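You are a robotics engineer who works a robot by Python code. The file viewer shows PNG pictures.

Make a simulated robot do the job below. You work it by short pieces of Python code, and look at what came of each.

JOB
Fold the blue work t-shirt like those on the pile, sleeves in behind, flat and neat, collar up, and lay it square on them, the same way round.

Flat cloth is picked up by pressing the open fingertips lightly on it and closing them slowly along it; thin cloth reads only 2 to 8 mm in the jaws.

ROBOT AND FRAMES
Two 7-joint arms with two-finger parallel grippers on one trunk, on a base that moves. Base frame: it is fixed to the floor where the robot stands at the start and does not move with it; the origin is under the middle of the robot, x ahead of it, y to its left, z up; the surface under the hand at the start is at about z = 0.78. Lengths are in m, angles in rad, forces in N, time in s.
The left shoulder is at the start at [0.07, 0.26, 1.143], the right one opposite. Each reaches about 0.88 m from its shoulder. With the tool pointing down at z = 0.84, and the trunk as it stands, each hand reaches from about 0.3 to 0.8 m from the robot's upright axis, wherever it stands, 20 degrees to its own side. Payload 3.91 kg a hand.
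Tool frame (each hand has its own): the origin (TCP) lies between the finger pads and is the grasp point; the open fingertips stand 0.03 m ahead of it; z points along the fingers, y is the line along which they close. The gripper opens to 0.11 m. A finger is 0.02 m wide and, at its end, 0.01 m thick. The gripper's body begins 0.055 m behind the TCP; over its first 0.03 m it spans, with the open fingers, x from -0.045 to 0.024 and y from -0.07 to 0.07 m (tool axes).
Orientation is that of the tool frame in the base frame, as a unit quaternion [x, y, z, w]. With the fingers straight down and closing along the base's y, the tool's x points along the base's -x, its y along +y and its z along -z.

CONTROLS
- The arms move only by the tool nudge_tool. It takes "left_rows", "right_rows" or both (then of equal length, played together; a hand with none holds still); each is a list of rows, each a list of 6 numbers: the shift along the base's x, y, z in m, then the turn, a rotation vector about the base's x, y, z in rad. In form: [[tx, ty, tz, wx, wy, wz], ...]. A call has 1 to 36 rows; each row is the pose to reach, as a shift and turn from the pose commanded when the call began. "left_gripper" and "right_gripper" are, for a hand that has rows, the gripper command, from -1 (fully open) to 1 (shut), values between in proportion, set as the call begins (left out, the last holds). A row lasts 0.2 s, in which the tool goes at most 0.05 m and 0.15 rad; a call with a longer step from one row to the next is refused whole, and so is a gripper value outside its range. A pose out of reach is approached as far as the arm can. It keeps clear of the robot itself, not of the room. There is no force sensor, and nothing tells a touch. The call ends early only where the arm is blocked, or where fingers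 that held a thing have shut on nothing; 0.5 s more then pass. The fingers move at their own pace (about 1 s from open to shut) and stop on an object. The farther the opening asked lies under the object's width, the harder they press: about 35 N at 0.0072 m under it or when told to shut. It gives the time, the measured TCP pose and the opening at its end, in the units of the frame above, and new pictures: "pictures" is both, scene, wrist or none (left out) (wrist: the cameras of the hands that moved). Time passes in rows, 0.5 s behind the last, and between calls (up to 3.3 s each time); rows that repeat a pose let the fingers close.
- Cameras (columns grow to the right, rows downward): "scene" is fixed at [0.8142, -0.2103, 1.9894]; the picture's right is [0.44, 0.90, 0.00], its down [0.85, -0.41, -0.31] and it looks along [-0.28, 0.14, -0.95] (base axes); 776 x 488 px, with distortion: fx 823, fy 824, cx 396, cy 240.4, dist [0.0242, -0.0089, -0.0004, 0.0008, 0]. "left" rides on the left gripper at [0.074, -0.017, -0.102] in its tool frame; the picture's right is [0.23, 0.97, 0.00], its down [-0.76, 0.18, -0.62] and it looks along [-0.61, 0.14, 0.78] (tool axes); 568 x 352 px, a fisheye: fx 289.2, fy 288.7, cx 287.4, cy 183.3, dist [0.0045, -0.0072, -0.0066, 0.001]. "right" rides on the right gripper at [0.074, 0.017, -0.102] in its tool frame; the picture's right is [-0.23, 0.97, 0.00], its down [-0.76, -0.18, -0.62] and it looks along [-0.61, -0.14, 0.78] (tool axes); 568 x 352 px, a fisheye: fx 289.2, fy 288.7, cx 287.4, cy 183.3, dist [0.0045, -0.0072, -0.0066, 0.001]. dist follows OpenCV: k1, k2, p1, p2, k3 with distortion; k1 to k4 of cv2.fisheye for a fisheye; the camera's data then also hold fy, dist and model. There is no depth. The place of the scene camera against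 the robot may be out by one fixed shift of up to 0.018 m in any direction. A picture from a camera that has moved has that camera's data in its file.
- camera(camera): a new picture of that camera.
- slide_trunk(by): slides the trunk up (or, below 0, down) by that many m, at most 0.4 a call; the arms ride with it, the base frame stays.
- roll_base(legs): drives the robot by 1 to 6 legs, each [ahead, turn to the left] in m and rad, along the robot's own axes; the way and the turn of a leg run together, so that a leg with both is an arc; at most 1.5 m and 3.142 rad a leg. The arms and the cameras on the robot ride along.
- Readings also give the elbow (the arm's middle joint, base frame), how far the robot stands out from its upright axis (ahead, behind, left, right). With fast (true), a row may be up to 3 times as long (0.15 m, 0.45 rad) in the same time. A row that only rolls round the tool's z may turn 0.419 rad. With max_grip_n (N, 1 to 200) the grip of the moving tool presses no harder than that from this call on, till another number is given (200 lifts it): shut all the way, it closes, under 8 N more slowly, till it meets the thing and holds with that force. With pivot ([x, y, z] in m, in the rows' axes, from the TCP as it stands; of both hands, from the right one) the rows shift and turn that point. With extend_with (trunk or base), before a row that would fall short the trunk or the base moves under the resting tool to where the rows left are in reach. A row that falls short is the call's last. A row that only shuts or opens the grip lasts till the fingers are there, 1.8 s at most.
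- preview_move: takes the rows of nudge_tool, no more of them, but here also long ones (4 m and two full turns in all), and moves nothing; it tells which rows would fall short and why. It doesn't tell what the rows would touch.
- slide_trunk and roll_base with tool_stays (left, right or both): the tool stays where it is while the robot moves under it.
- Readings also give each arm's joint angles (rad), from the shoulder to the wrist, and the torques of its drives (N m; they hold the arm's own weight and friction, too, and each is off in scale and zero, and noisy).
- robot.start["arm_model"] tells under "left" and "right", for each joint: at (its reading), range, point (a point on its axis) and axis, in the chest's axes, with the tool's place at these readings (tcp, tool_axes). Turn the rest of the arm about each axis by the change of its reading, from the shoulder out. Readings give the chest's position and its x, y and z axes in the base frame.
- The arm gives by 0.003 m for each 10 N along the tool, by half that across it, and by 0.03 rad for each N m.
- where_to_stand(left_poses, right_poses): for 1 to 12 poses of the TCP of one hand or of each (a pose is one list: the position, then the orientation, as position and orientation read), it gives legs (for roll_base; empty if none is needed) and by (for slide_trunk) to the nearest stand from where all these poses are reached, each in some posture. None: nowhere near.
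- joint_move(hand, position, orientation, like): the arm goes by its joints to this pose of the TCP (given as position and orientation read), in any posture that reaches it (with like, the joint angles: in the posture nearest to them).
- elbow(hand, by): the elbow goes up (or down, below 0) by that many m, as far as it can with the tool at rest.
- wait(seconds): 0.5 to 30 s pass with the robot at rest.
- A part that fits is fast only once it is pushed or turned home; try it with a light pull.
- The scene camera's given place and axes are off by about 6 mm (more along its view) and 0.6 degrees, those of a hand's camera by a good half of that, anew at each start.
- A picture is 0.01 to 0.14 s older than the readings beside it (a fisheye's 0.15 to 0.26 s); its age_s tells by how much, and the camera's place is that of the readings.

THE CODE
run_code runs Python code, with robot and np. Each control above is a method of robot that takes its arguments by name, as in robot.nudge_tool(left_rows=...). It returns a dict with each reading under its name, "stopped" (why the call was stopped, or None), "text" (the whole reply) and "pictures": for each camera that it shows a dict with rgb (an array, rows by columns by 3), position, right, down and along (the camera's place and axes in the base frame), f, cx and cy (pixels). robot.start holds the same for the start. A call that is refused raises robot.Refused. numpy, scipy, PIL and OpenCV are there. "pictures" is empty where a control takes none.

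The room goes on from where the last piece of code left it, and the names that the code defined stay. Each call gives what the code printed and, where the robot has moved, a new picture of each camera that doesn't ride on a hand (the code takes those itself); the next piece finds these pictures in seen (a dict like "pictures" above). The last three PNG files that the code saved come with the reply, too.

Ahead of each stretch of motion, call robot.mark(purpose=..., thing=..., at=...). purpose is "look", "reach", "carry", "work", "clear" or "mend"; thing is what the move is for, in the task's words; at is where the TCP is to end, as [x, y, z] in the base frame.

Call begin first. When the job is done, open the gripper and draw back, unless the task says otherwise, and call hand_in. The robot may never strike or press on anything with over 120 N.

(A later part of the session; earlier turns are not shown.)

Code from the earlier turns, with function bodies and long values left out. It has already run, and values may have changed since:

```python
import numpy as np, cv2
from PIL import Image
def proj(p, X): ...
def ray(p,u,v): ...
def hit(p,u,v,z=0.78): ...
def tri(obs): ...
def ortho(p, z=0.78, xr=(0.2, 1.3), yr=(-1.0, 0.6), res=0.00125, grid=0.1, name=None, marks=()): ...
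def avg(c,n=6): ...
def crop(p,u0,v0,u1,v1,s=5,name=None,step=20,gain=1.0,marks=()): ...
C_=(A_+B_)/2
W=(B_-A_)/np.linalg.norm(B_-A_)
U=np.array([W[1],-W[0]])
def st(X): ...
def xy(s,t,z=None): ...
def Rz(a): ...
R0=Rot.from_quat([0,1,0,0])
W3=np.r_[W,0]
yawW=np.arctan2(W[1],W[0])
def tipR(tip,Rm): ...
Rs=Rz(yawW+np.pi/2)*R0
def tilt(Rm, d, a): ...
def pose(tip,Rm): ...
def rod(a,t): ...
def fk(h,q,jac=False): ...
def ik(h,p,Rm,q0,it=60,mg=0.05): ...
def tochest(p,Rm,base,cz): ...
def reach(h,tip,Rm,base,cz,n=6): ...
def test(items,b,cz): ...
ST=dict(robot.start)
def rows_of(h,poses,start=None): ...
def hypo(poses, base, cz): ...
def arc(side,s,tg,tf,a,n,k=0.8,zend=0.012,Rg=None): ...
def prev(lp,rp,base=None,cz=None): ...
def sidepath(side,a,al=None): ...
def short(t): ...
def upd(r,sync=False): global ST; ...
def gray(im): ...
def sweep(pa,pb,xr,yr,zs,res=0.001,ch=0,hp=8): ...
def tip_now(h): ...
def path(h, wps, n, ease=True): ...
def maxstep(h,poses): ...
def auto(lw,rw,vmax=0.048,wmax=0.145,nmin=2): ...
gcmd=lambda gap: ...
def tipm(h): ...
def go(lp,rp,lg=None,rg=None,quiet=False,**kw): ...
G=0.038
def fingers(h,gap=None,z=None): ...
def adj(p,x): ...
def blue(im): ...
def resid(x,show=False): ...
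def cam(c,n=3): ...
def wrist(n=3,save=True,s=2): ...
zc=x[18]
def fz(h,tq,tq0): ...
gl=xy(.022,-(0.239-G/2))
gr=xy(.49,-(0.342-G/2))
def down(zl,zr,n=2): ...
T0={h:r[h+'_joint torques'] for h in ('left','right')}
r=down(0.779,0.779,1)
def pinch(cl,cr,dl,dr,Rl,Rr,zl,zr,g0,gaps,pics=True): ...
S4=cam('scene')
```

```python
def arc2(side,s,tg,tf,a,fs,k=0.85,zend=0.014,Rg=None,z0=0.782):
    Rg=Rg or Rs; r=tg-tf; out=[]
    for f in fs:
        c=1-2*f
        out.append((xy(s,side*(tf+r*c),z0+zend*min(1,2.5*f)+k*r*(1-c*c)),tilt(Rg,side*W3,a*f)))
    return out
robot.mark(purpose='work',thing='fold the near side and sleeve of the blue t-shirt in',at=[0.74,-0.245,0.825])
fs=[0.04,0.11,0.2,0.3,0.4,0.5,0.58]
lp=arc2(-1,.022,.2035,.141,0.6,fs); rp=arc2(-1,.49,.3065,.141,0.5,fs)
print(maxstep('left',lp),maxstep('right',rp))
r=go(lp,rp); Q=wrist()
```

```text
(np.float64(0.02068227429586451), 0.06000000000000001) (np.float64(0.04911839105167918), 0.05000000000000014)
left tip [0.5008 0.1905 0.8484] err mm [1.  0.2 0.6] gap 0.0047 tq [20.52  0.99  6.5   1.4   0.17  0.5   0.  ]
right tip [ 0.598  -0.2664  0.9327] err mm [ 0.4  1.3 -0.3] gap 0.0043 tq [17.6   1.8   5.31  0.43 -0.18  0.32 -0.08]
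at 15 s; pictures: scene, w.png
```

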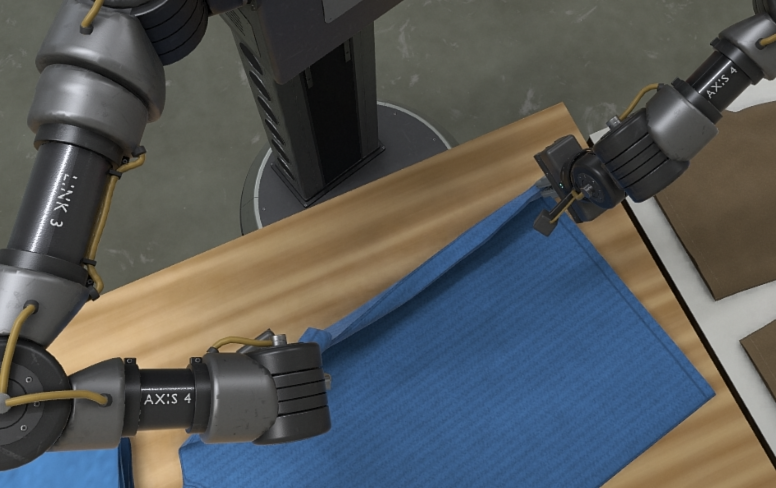

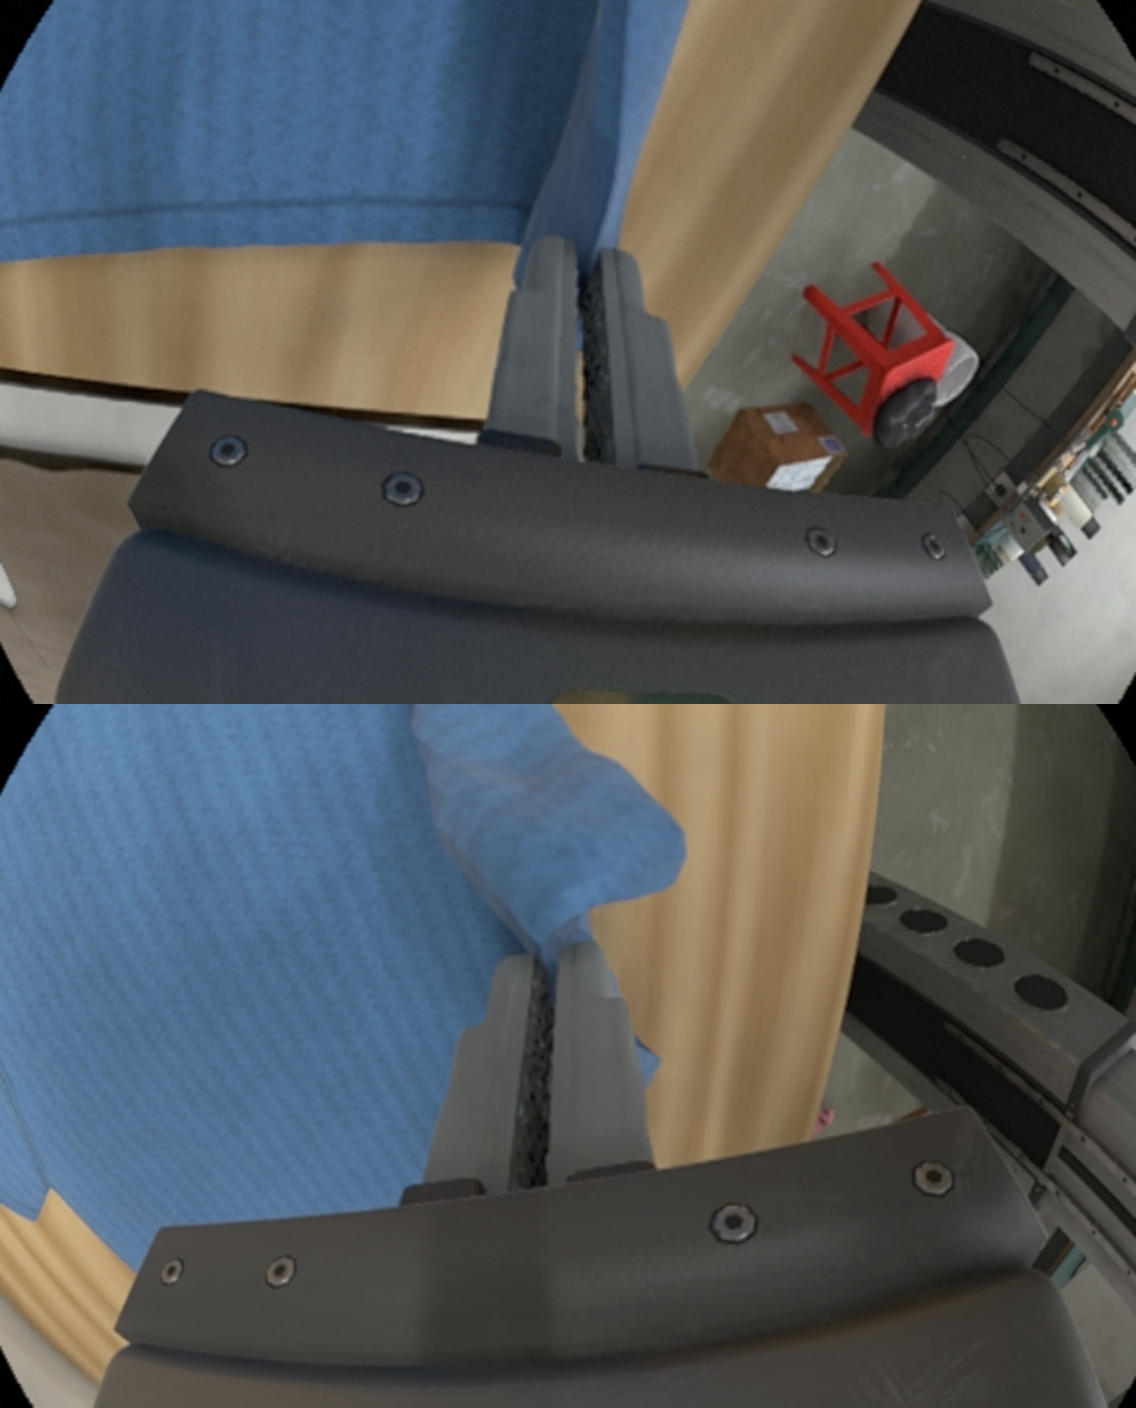

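```python
fs=[0.66,0.74,0.82,0.89,0.95,0.985]
lp=arc2(-1,.022,.2035,.141,0.6,fs); rp=arc2(-1,.49,.3065,.141,0.5,fs)
print(maxstep('left',lp),maxstep('right',rp))
r=go(lp,rp); Q=wrist()
def sortho(p,z=0.785,sr=(-0.08,0.8),tr=(-0.36,0.42),res=0.0008,name=None,lines=(),grid=0.05):
    # shirt frame picture: right = s (toward the collar), up = t (away from the robot)
    ss=np.arange(sr[0],sr[1],res); ts=np.arange(tr[1],tr[0],-res); SS,TT=np.meshgrid(ss,ts)
    X=np.stack([C_[0]+SS*U[0]+TT*W[0],C_[1]+SS*U[1]+TT*W[1],np.full_like(SS,z)],-1)
    uv=proj(p,X).astype(np.float32); im=cv2.remap(p['rgb'],uv[...,0],uv[...,1],cv2.INTER_CUBIC)
    im=np.clip(255*(im/255.)**(1/1.2),0,255).astype(np.uint8); ov=im.copy()
    if grid:
      for s_ in np.arange(np.ceil(sr[0]/grid)*grid,sr[1],grid):
        c=int(round((s_-sr[0])/res)); cv2.line(ov,(c,0),(c,im.shape[0]),(255,255,255),1)
      for t_ in np.arange(np.ceil(tr[0]/grid)*grid,tr[1],grid):
        c=int(round((tr[1]-t_)/res)); cv2.line(ov,(0,c),(im.shape[1],c),(255,255,255),1)
      for t_ in lines:
        c=int(round((tr[1]-t_)/res)); cv2.line(ov,(0,c),(im.shape[1],c),(255,0,0),2)
      im=cv2.addWeighted(ov,0.22,im,0.78,0)
      for s_ in np.arange(np.ceil(sr[0]/grid)*grid,sr[1],grid): cv2.putText(im,f'{s_:.2f}',(int((s_-sr[0])/res)+2,12),0,0.4,(255,255,0),1)
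      for t_ in np.arange(np.ceil(tr[0]/grid)*grid,tr[1],grid): cv2.putText(im,f'{t_:.2f}',(2,int((tr[1]-t_)/res)-2),0,0.4,(255,255,0),1)
    if name: Image.fromarray(im).save(name)
    return im
S5=cam('scene'); sortho(S5,name='a.png',lines=(-.139,.135));
```

```text
(np.float64(0.015191158271350428), 0.04800000000000004) (np.float64(0.03768153674907423), 0.040000000000000056)
left tip [0.5506 0.1998 0.7989] err mm [ 1.   0.8 -0.2] gap 0.0047 tq [23.08  0.07  4.89 -0.68 -0.37  0.66 -0.05]
right tip [ 0.7308 -0.2435  0.8034] err mm [ 1.2  0.8 -0.9] gap 0.0043 tq [27.02  2.35  2.44 -5.28 -0.73  0.42 -0.19]
at 18 s; pictures: scene, w.png, a.png
```

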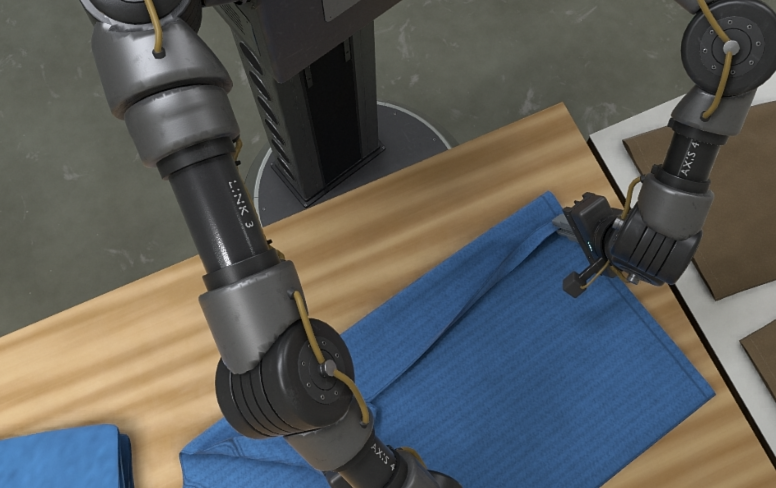

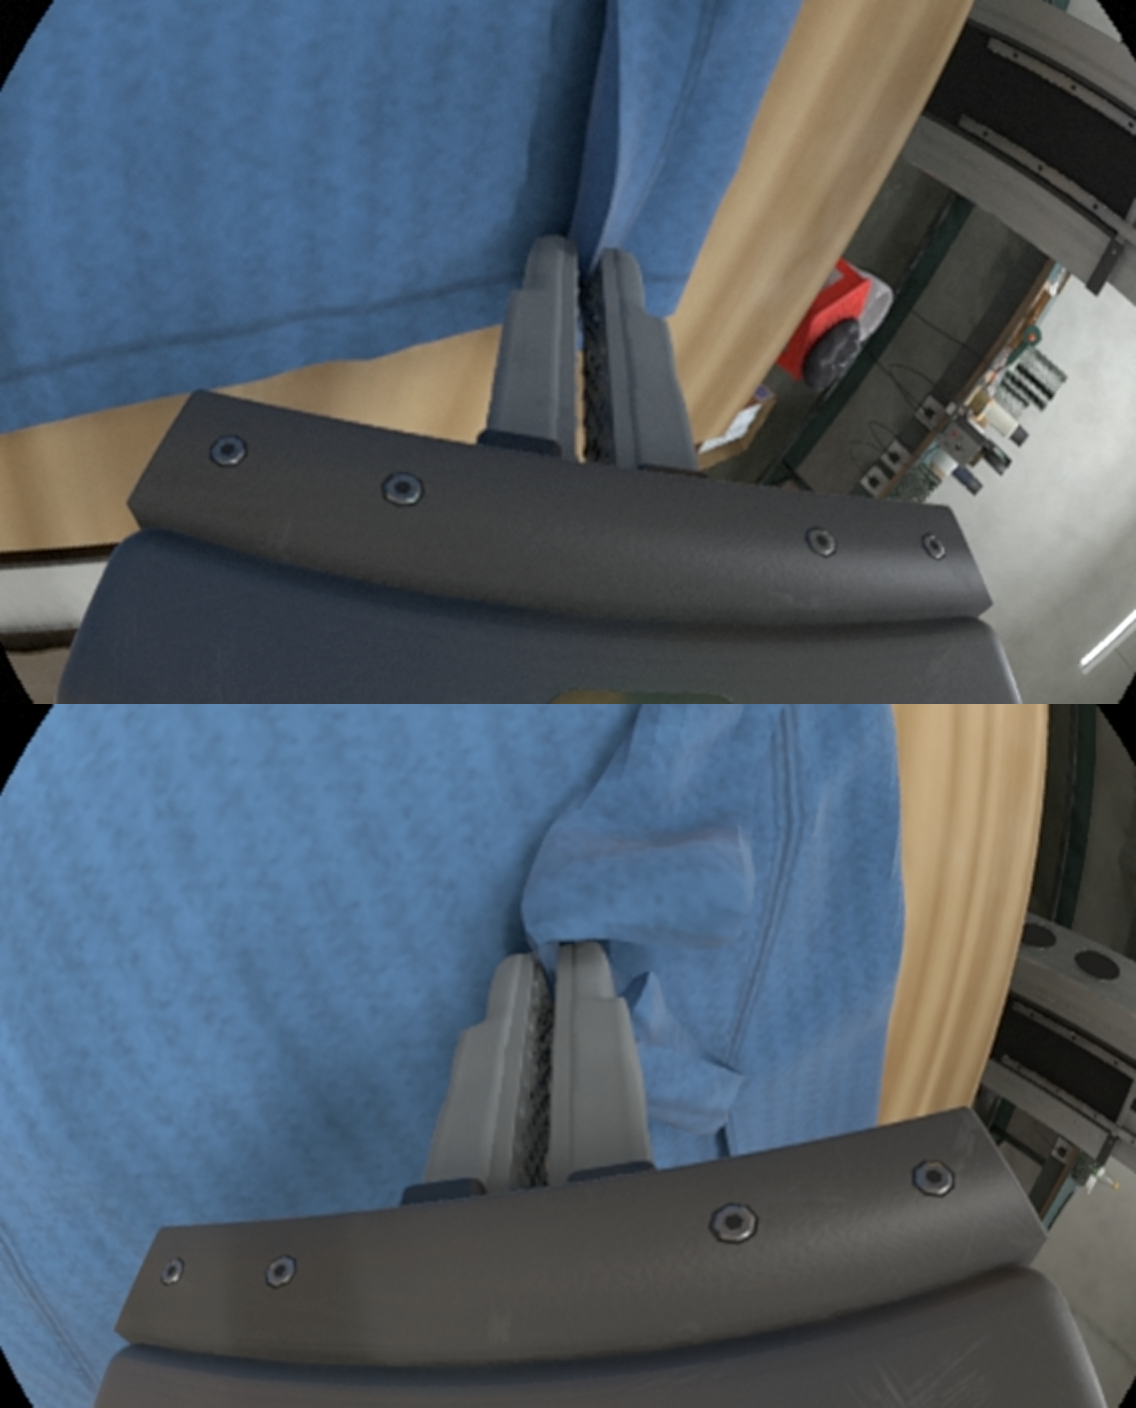

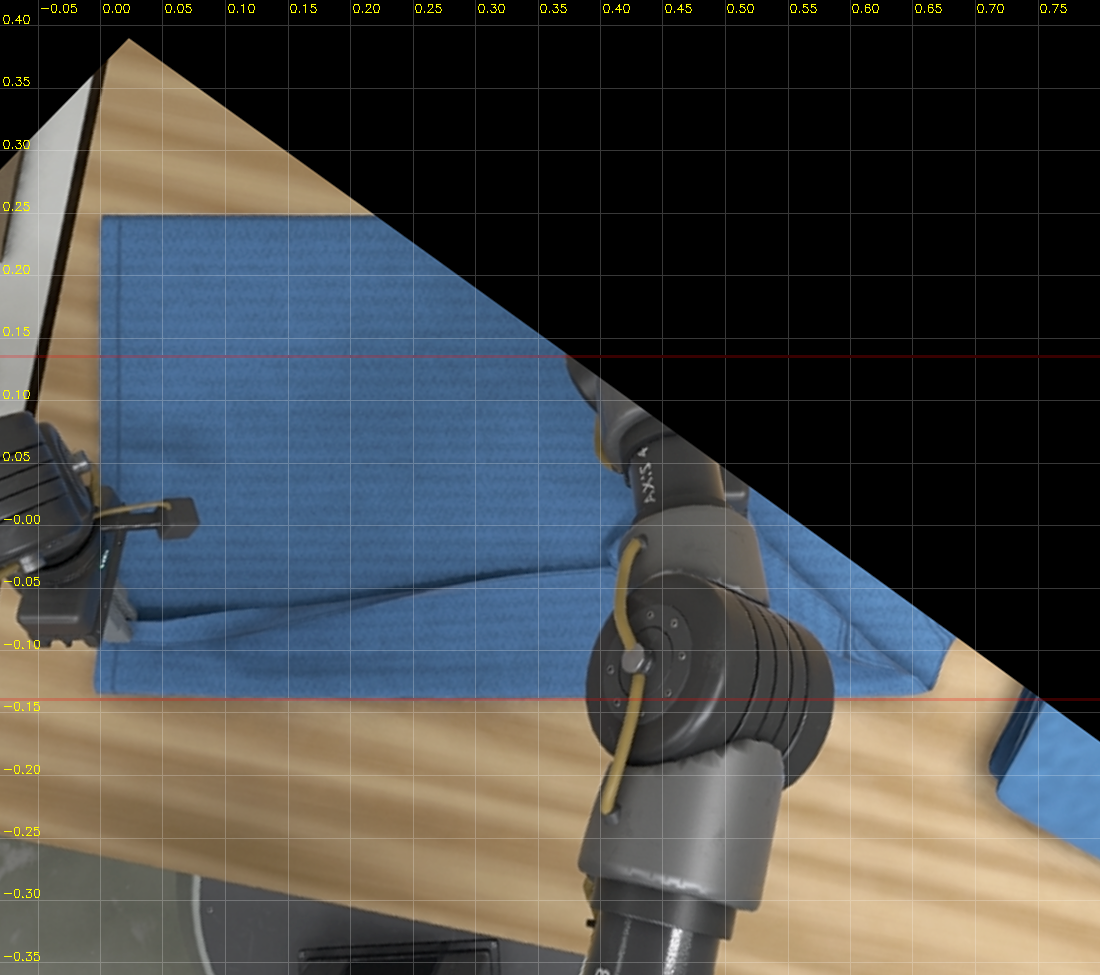

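```python
robot.mark(purpose='clear',thing='near side of the blue t-shirt',at=[0.76,-0.24,0.83])
print(st(tipm('left')),st(tipm('right')))
lp=path('left',[(xy(.022,-.060,0.797),tilt(Rs,-W3,0.25))],3); rp=path('right',[(xy(.49,.040,0.799),tilt(Rs,-W3,0.2))],3)
print(maxstep('left',lp),maxstep('right',rp))
r=go(lp,rp,0.024,0.024); Q=wrist()
```

```text
[ 0.0214 -0.0793] [0.4894 0.0209]
(np.float64(0.004491607661238687), 0.13640000000000002) (np.float64(0.004974856000115337), 0.11700000000000009)
left tip [0.5713 0.2038 0.7969] err mm [ 1.6  1.1 -0.1] gap 0.0238 tq [21.67  0.6   6.25  0.45  0.11  0.61 -0.11]
right tip [ 0.7513 -0.2399  0.7982] err mm [ 1.6  0.8 -0.8] gap 0.0242 tq [24.22  3.06  4.65 -1.86 -0.15  0.32 -0.26]
at 19 s; pictures: scene, w.png
```

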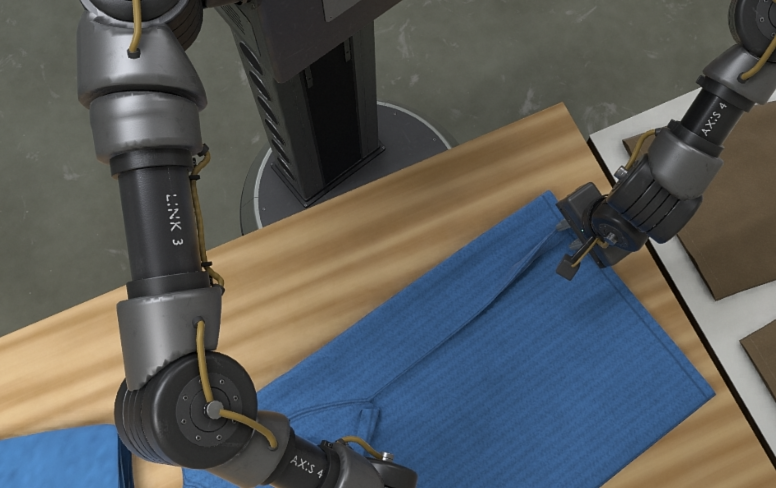

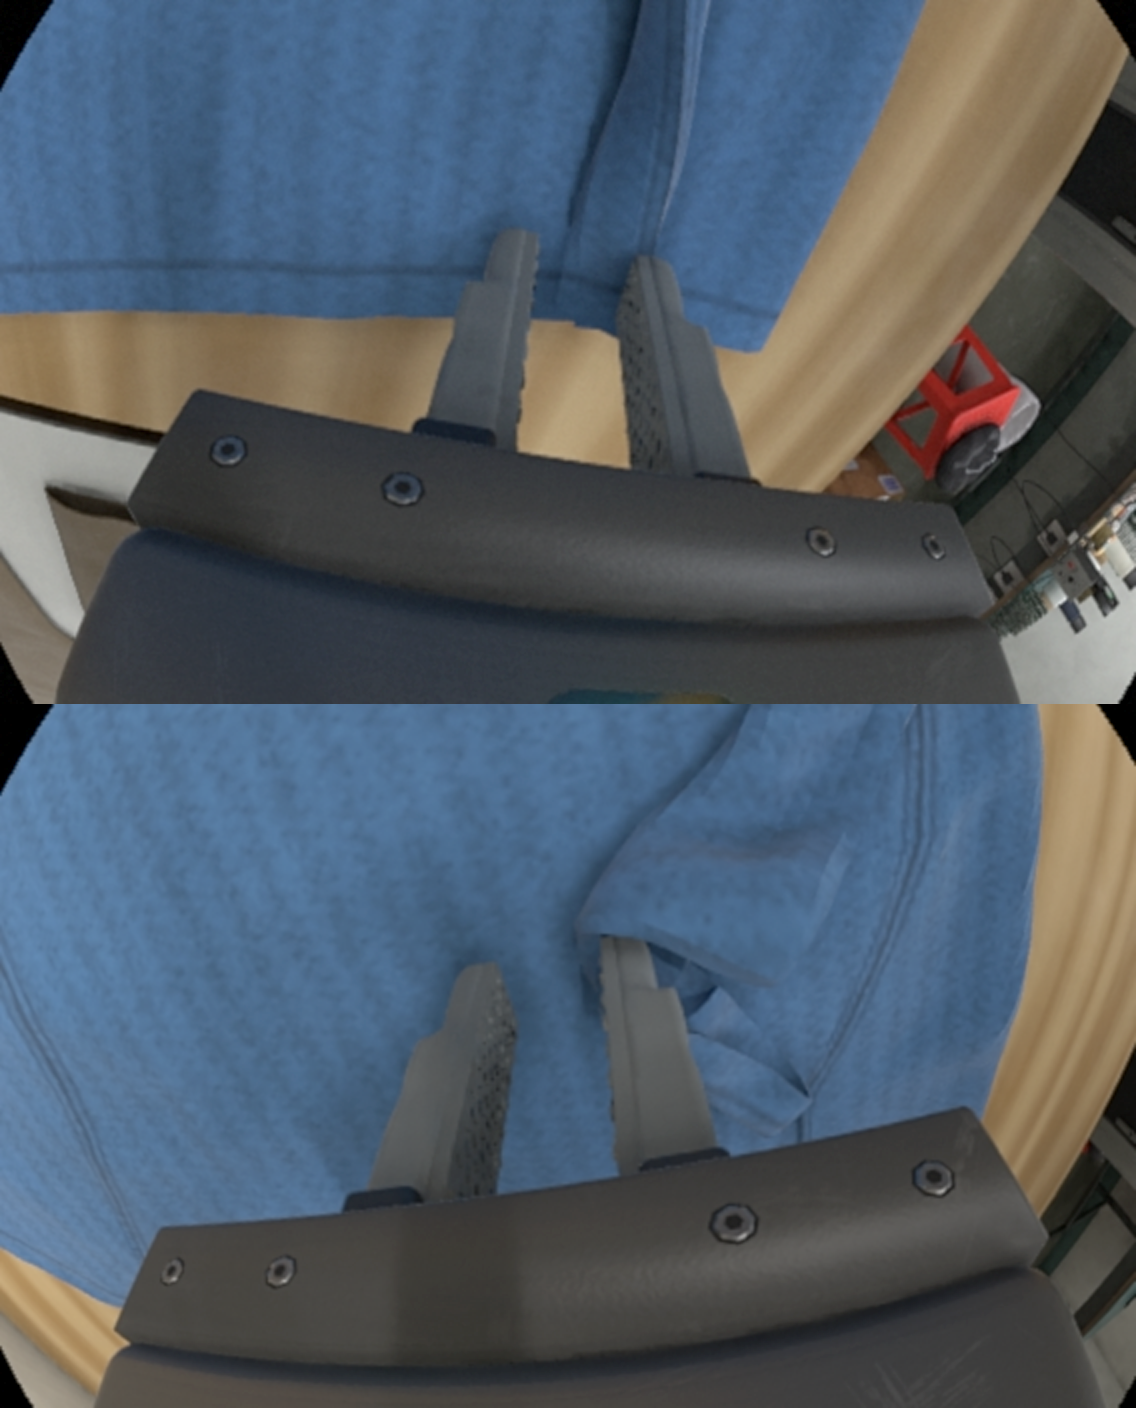

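```python
robot.mark(purpose='work',thing='smooth the near sleeve and hem edge of the blue t-shirt',at=[0.825,-0.24,0.825])
lp=path('left',[(xy(.022,-.04,0.792),tilt(Rs,-W3,0.1)),(xy(.022,-.005,0.792),Rs)],5); rp=path('right',[(xy(.495,.07,0.793),tilt(Rs,-W3,0.05)),(xy(.503,.118,0.794),Rs)],5)
print(maxstep('left',lp),maxstep('right',rp))
r=go(lp,rp); Q=wrist()
```

```text
(np.float64(0.01624682827166786), 0.06185128397711601) (np.float64(0.021094055320625124), 0.06544824939636787)
left tip [0.6254 0.2132 0.7913] err mm [ 1.6  1.  -0.7] gap 0.0238 tq [22.08  0.94  6.33  0.96  0.19  0.14  0.04]
right tip [ 0.8299 -0.2395  0.7934] err mm [ 1.   0.4 -0.6] gap 0.0242 tq [26.25  3.26  4.67 -2.7   0.17  0.21 -0.1 ]
at 21 s; pictures: scene, w.png
```

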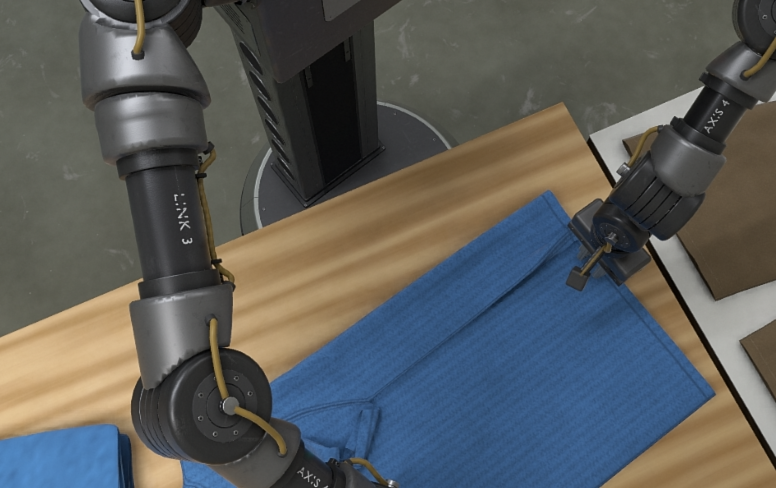

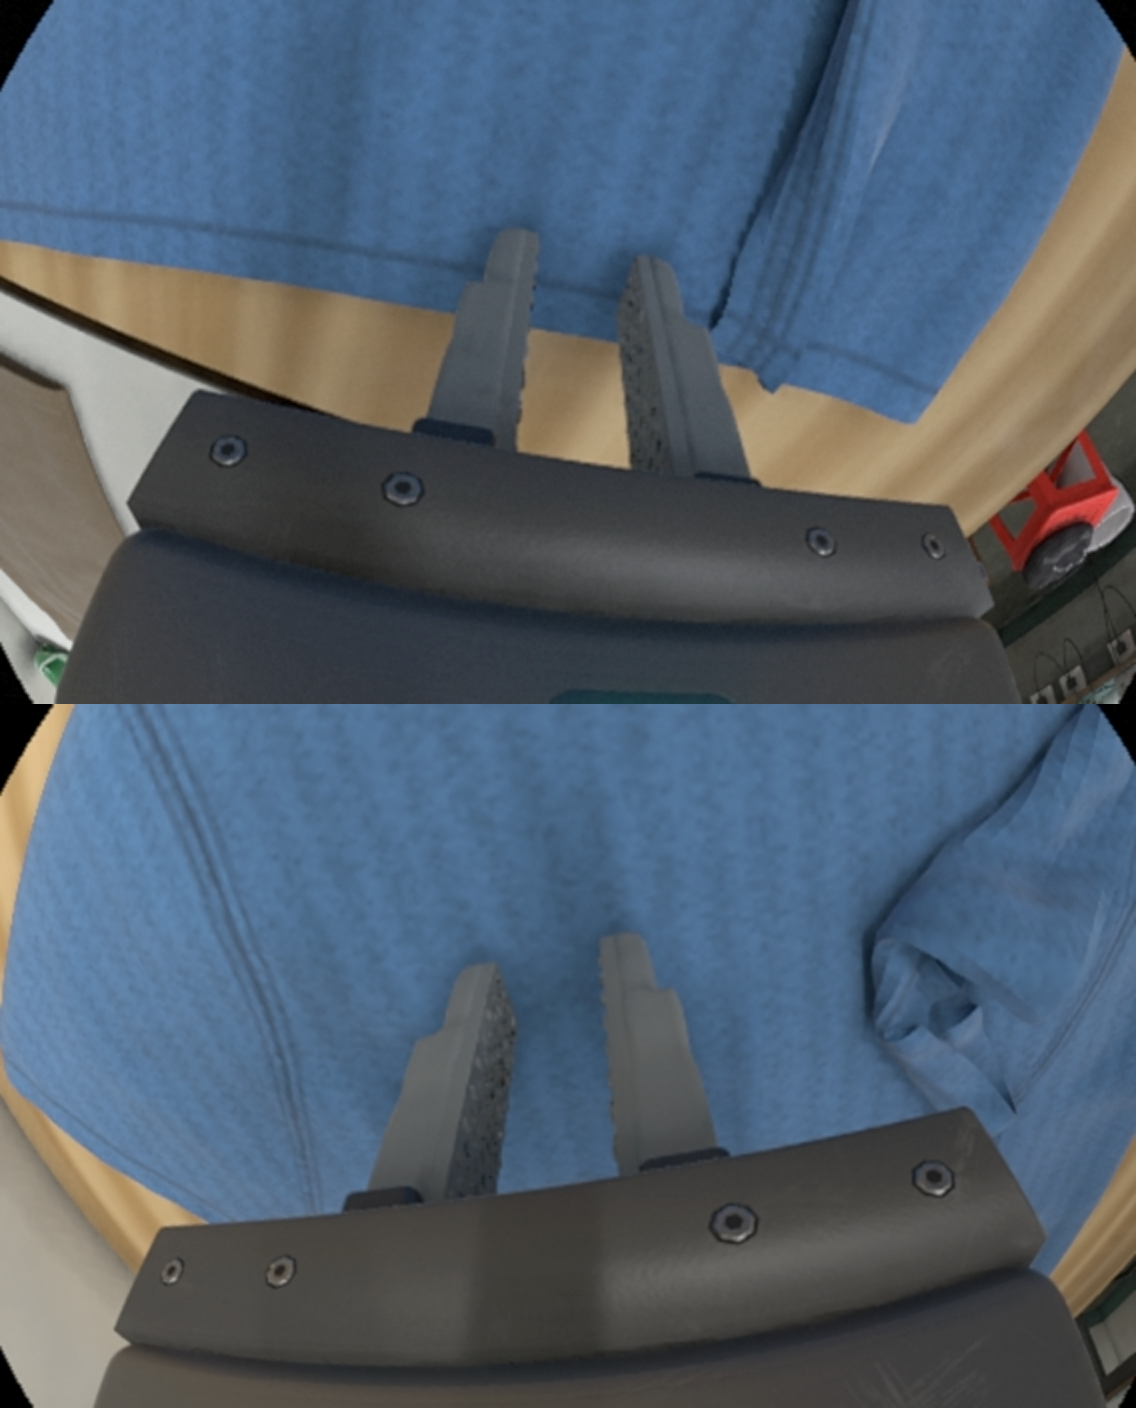

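```python
S6=cam('scene',6); Q6=wrist(6,save=False)
a=sortho(S6,z=0.787,sr=(-0.03,0.72),tr=(-0.17,0.13),res=0.0006,name='a.png')
a=sortho(Q6['right'],z=0.788,sr=(0.36,0.66),tr=(-0.15,0.13),res=0.0004,grid=0.02)
b=sortho(Q6['left'],z=0.786,sr=(-0.03,0.17),tr=(-0.15,0.13),res=0.0004,grid=0.02)
Image.fromarray(np.hstack([b[:700],a[:700]])).save('b.png')
a=crop(Q6['right'],400,20,568,230,4,gain=1.3); b=crop(Q6['left'],330,20,498,230,4,gain=1.3)
Image.fromarray(np.hstack([b,a])).save('c.png')
```

```text
at 21 s; pictures: a.png, b.png, c.png
```

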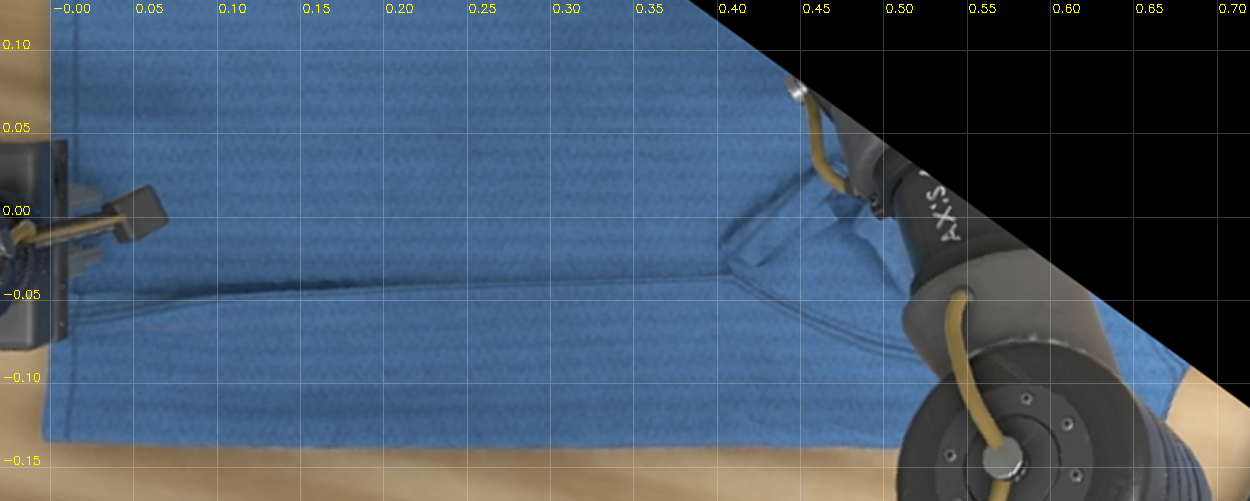

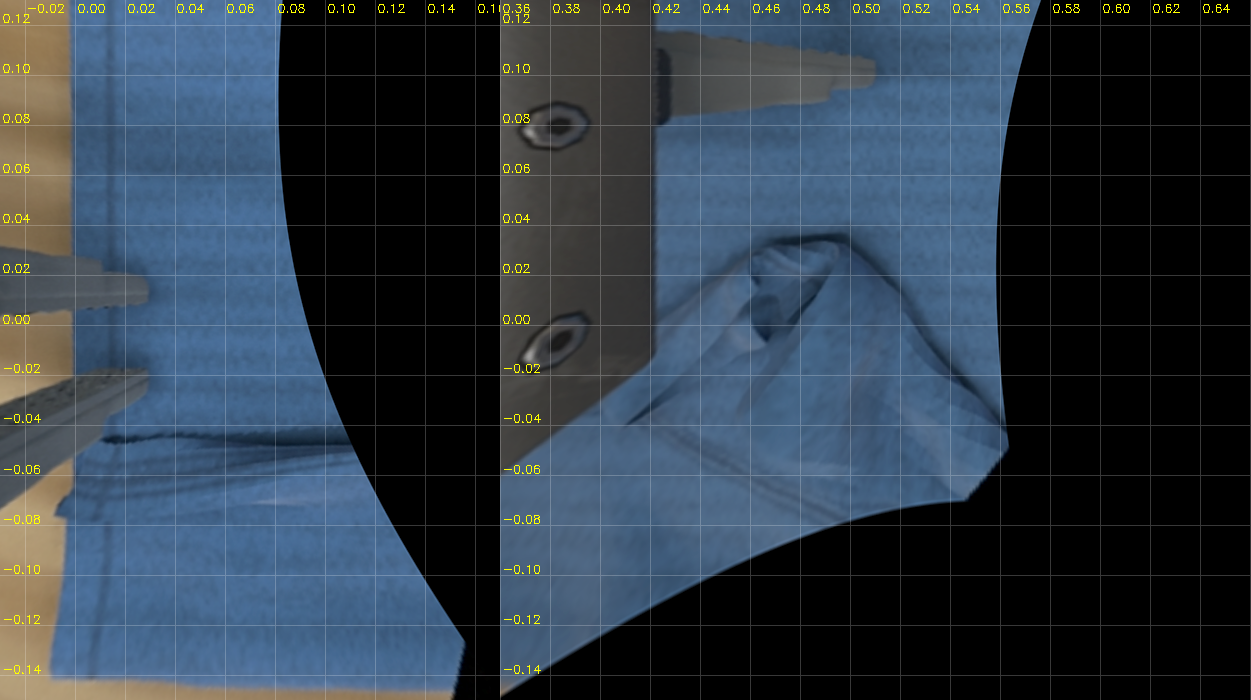

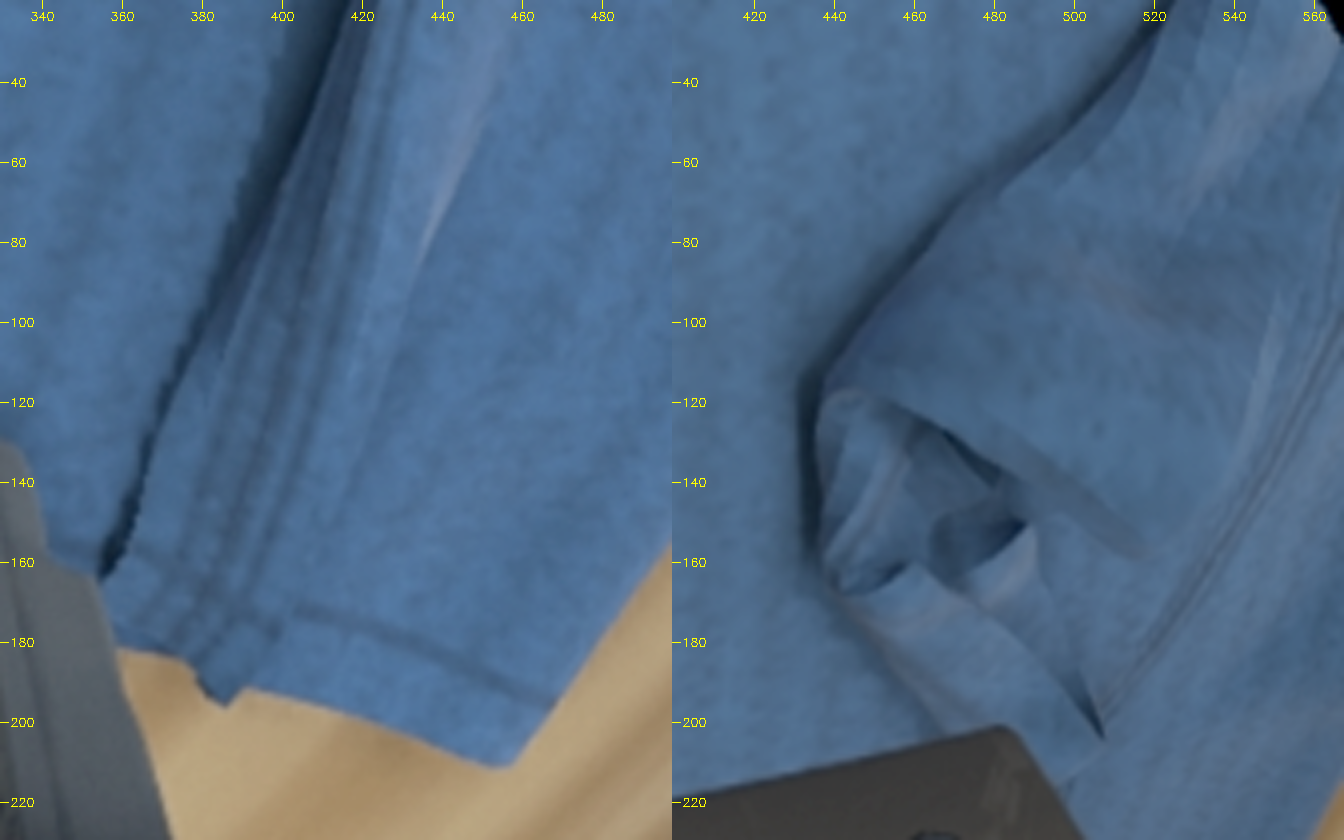

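```python
robot.mark(purpose='clear',thing='near sleeve of the blue t-shirt',at=[0.79,-0.31,0.90])
lp,rp=auto([(xy(.03,0.02,0.85),Rs)],[(xy(.57,.07,0.865),Rs)],vmax=0.035)
r=go(lp,rp); Q7=wrist(5); S7=cam('scene',5)
a=sortho(Q7['right'],z=0.79,sr=(0.34,0.74),tr=(-0.17,0.13),res=0.0004,grid=0.02,name='a.png')
```

```text
left tip [0.651  0.2096 0.8495] err mm [ 1.2  0.9 -0.5] gap 0.0238 tq [22.29  0.28  6.31 -0.32  0.15  0.17 -0.05]
right tip [ 0.7946 -0.3136  0.8643] err mm [ 1.4  0.7 -0.7] gap 0.0242 tq [22.82  2.29  5.51 -2.68 -0.03  0.31 -0.19]
at 22 s; pictures: scene, w.png, a.png
```

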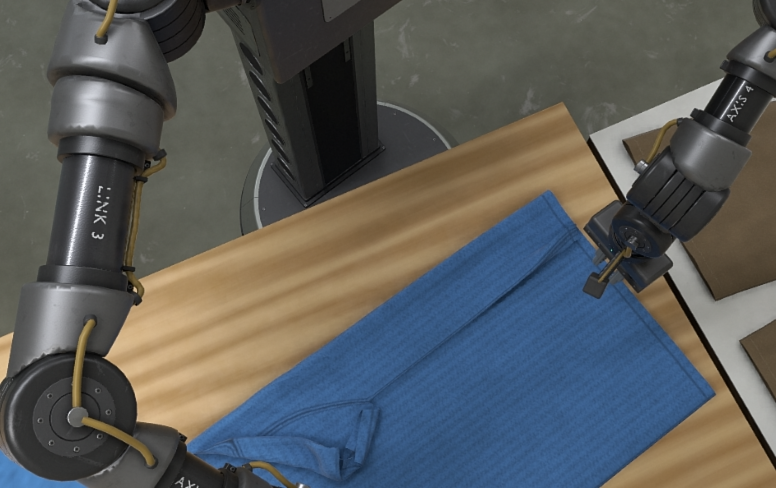

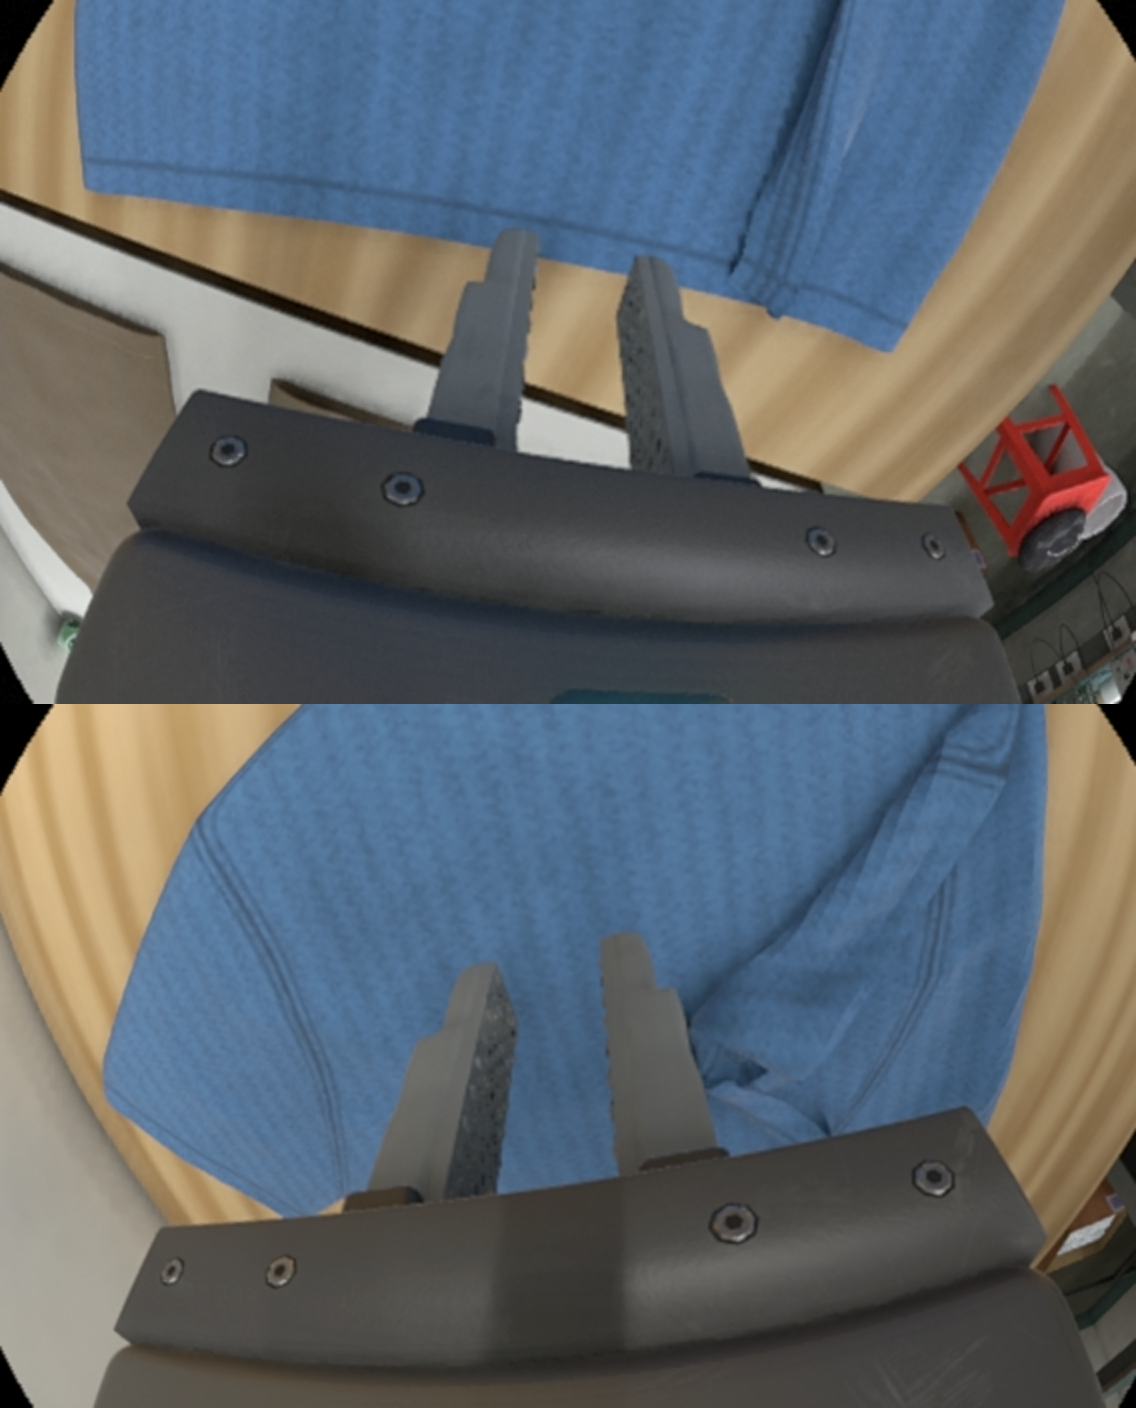

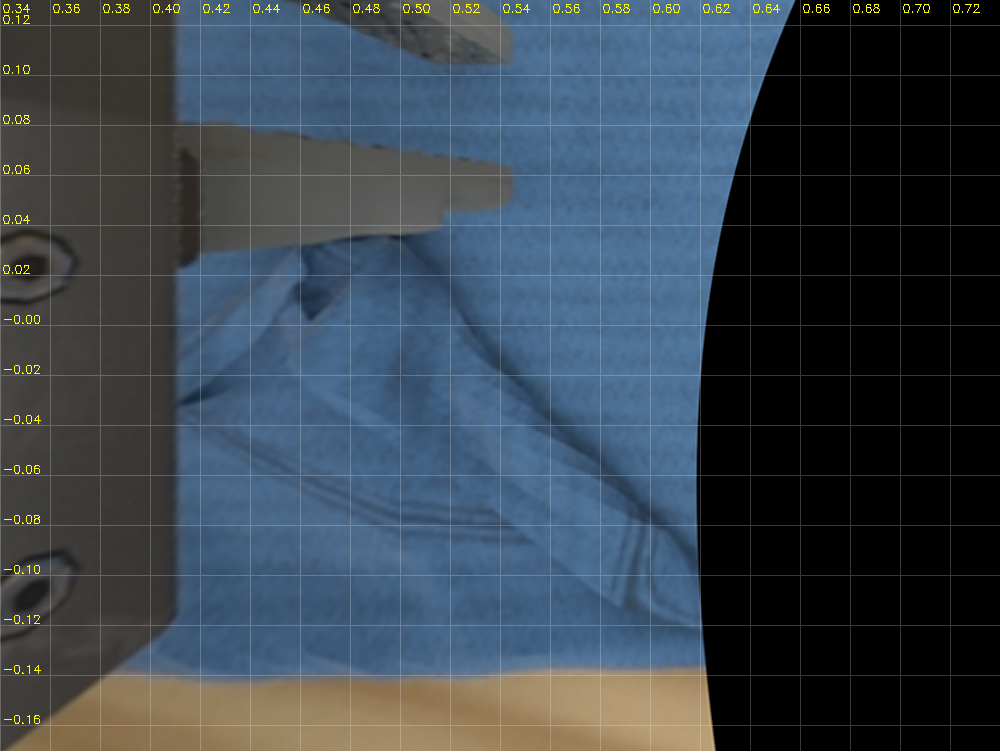

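```python
S7=cam('scene',10)
im=sortho(S7,z=0.795,sr=(0.34,0.74),tr=(-0.17,0.13),res=0.0004,grid=0.02)
Image.fromarray(np.clip((im.astype(float)-40)*1.5,0,255).astype(np.uint8)).save('a.png')
def hmap(pa,pb,sr,tr,zs,res=0.001,win=6):
    def g(p,z):
        a=sortho(p,z,sr,tr,res,grid=0).astype(np.float32).mean(-1); return cv2.GaussianBlur(a,(0,0),1)-cv2.GaussianBlur(a,(0,0),6)
    sc=[]
    for z in zs:
        a,b=g(pa,z),g(pb,z); f=lambda m:cv2.GaussianBlur(m,(0,0),win)
        sc.append(f(a*b)/np.sqrt(f(a*a)*f(b*b)+1e-3))
    sc=np.array(sc); return zs[sc.argmax(0)],sc.max(0)
zs=np.arange(0.778,0.83,0.001)
for pa,pb in ((S7,Q7['right']),(Q6['right'],Q7['right'])):
    H,Cf=hmap(pa,pb,(0.40,0.63),(-0.14,0.05),zs)
    print('t\\s',np.round(np.arange(0.41,0.63,0.02),2))
    for i in range(10,190,15): print(f'{0.05-i*0.001:6.3f}',' '.join(f'{(H[i,j]-0.78)*1000:4.0f}' if Cf[i,j]>0.6 else '   .' for j in range(10,230,20)))
```

```text
t\s [0.41 0.43 0.45 0.47 0.49 0.51 0.53 0.55 0.57 0.59 0.61 0.63]
 0.040    .    .    .    .    .    .    .    .    .    .    .
 0.025    .    .   16   22    .    .    .    .    .    .    .
 0.010    .    .   16   19   35   32    .    .    .    .    .
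-0.005    .   16   16    .   43   31   11    .    .    .    .
-0.020    .   18    .    .    .   35   13   11    .    .    .
-0.035    .    .    8    .    .    .   16   12    .    .    .
-0.050    .    7    8    9    .    .   18   19    .    .    .
-0.065    .    8    8    9   10    8   -2   19   19    .    .
-0.080    .    8    8    9   10    9    7   18   21   17    .
-0.095    .   10    9    8   10   11    7    .    .   24    .
-0.110    .    .   13   12   10   13   15    9    .   24    .
-0.125    .   24   28   19   20    .    .    .    .   27    .
t\s [0.41 0.43 0.45 0.47 0.49 0.51 0.53 0.55 0.57 0.59 0.61 0.63]
 0.040    .    .    .    5    6    2    6    .    .    .    .
 0.025    .    .   18   24    .   12    5    .    .    .    .
 0.010    .    .   18   20    .    3    5    .    .    .    .
-0.005    .    .   18    .    .   34   13    .    .    .    .
-0.020    .   18    .    .    .   28   17   10    .    .    .
-0.035    .    .    .    .    .    .   16    .    .    .    .
-0.050    .    5    6    .    .    .    .    .    .    .    .
-0.065    .    6    5    6    .    .    .    .    .    .    .
-0.080    .    6    .    .    .    .    .    .    .    .    .
-0.095    .    .    .    .    .    .    .    .    .    .    .
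-0.110    .    .    .    .    .    .    .    .    .    .    .
-0.125    .    .    .    .    .    .    .    .    .    .    .
at 22 s; pictures: a.png
```

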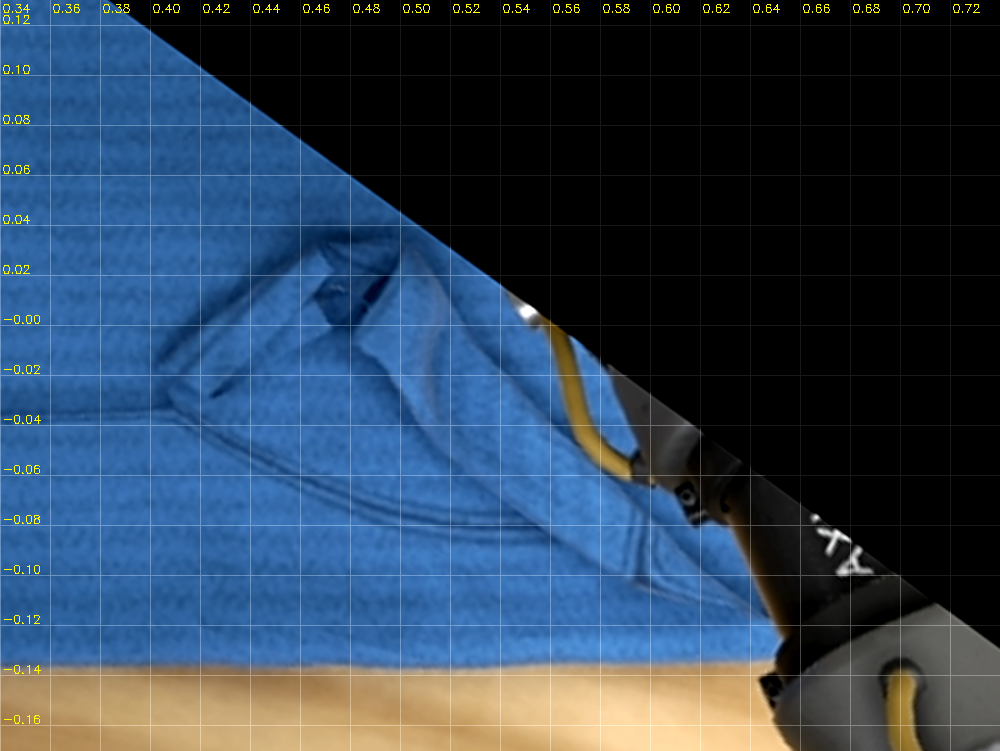

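```python
robot.mark(purpose='mend',thing='rolled end of the near sleeve',at=[float(v) for v in xy(.473,-.04,0.8185)])
Rf=Rz(yawW)*R0
_,rp=auto(None,[(xy(.49,-.025,0.845),Rz(0.25)*Rf),(xy(.473,-.04,0.81),Rf),(xy(.473,-.04,0.789),Rf)])
print(len(rp),prev(None,rp+[(xy(.49,.11,0.789),Rf)]))
r=go(None,rp,None,0.004)
def one(c,name='w.png',s=2,n=3):
    q=cam(c,n); crop(q,0,0,568,300,s,name,gain=1.25,step=50); return q
q=one('right')
```

```text
14 every row is in reach
right tip [ 0.6687 -0.2372  0.7885] err mm [ 0.7  0.7 -0.5] gap 0.0043 tq [19.97  5.05  5.31  2.64  0.2   0.08 -0.19]
at 25 s; pictures: scene, w.png
```

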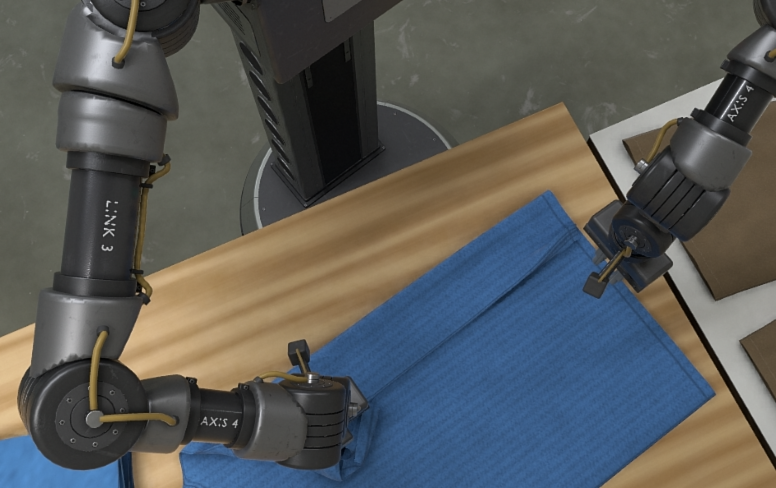

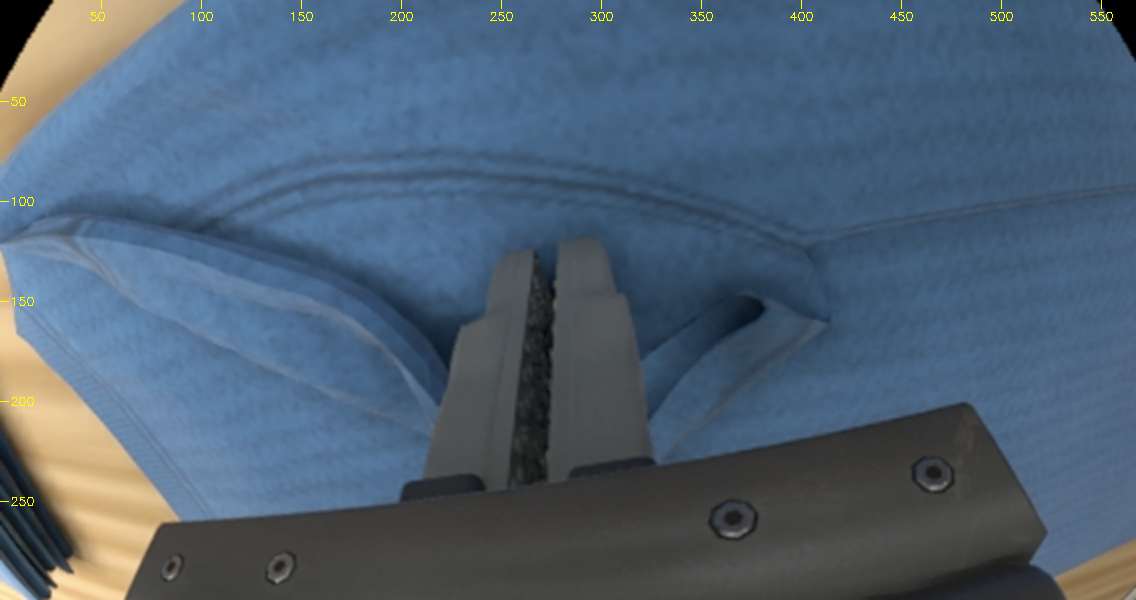

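```python
robot.mark(purpose='mend',thing='rolled end of the near sleeve',at=[float(v) for v in xy(.49,.11,0.8185)])
ims=[]
for s_,t_,g in ((.478,-.018,0.045),(.484,.012,0.085)):
    r=go(None,path('right',[(xy(s_,t_,0.7882),Rf)],2),None,g); q=cam('right',2); ims.append(crop(q,0,0,568,280,2,gain=1.25,step=50))
Image.fromarray(np.vstack(ims)).save('w.png')
```

```text
right tip [ 0.6918 -0.2382  0.7881] err mm [ 1.2  0.8 -0.1] gap 0.0445 tq [19.61  4.1   5.42  1.57  0.26  0.17 -0.07]
right tip [ 0.7223 -0.238   0.7873] err mm [ 1.1  1.7 -0.9] gap 0.0842 tq [21.41  4.58  5.57  0.96  0.12  0.03 -0.2 ]
at 28 s; pictures: scene, w.png
```

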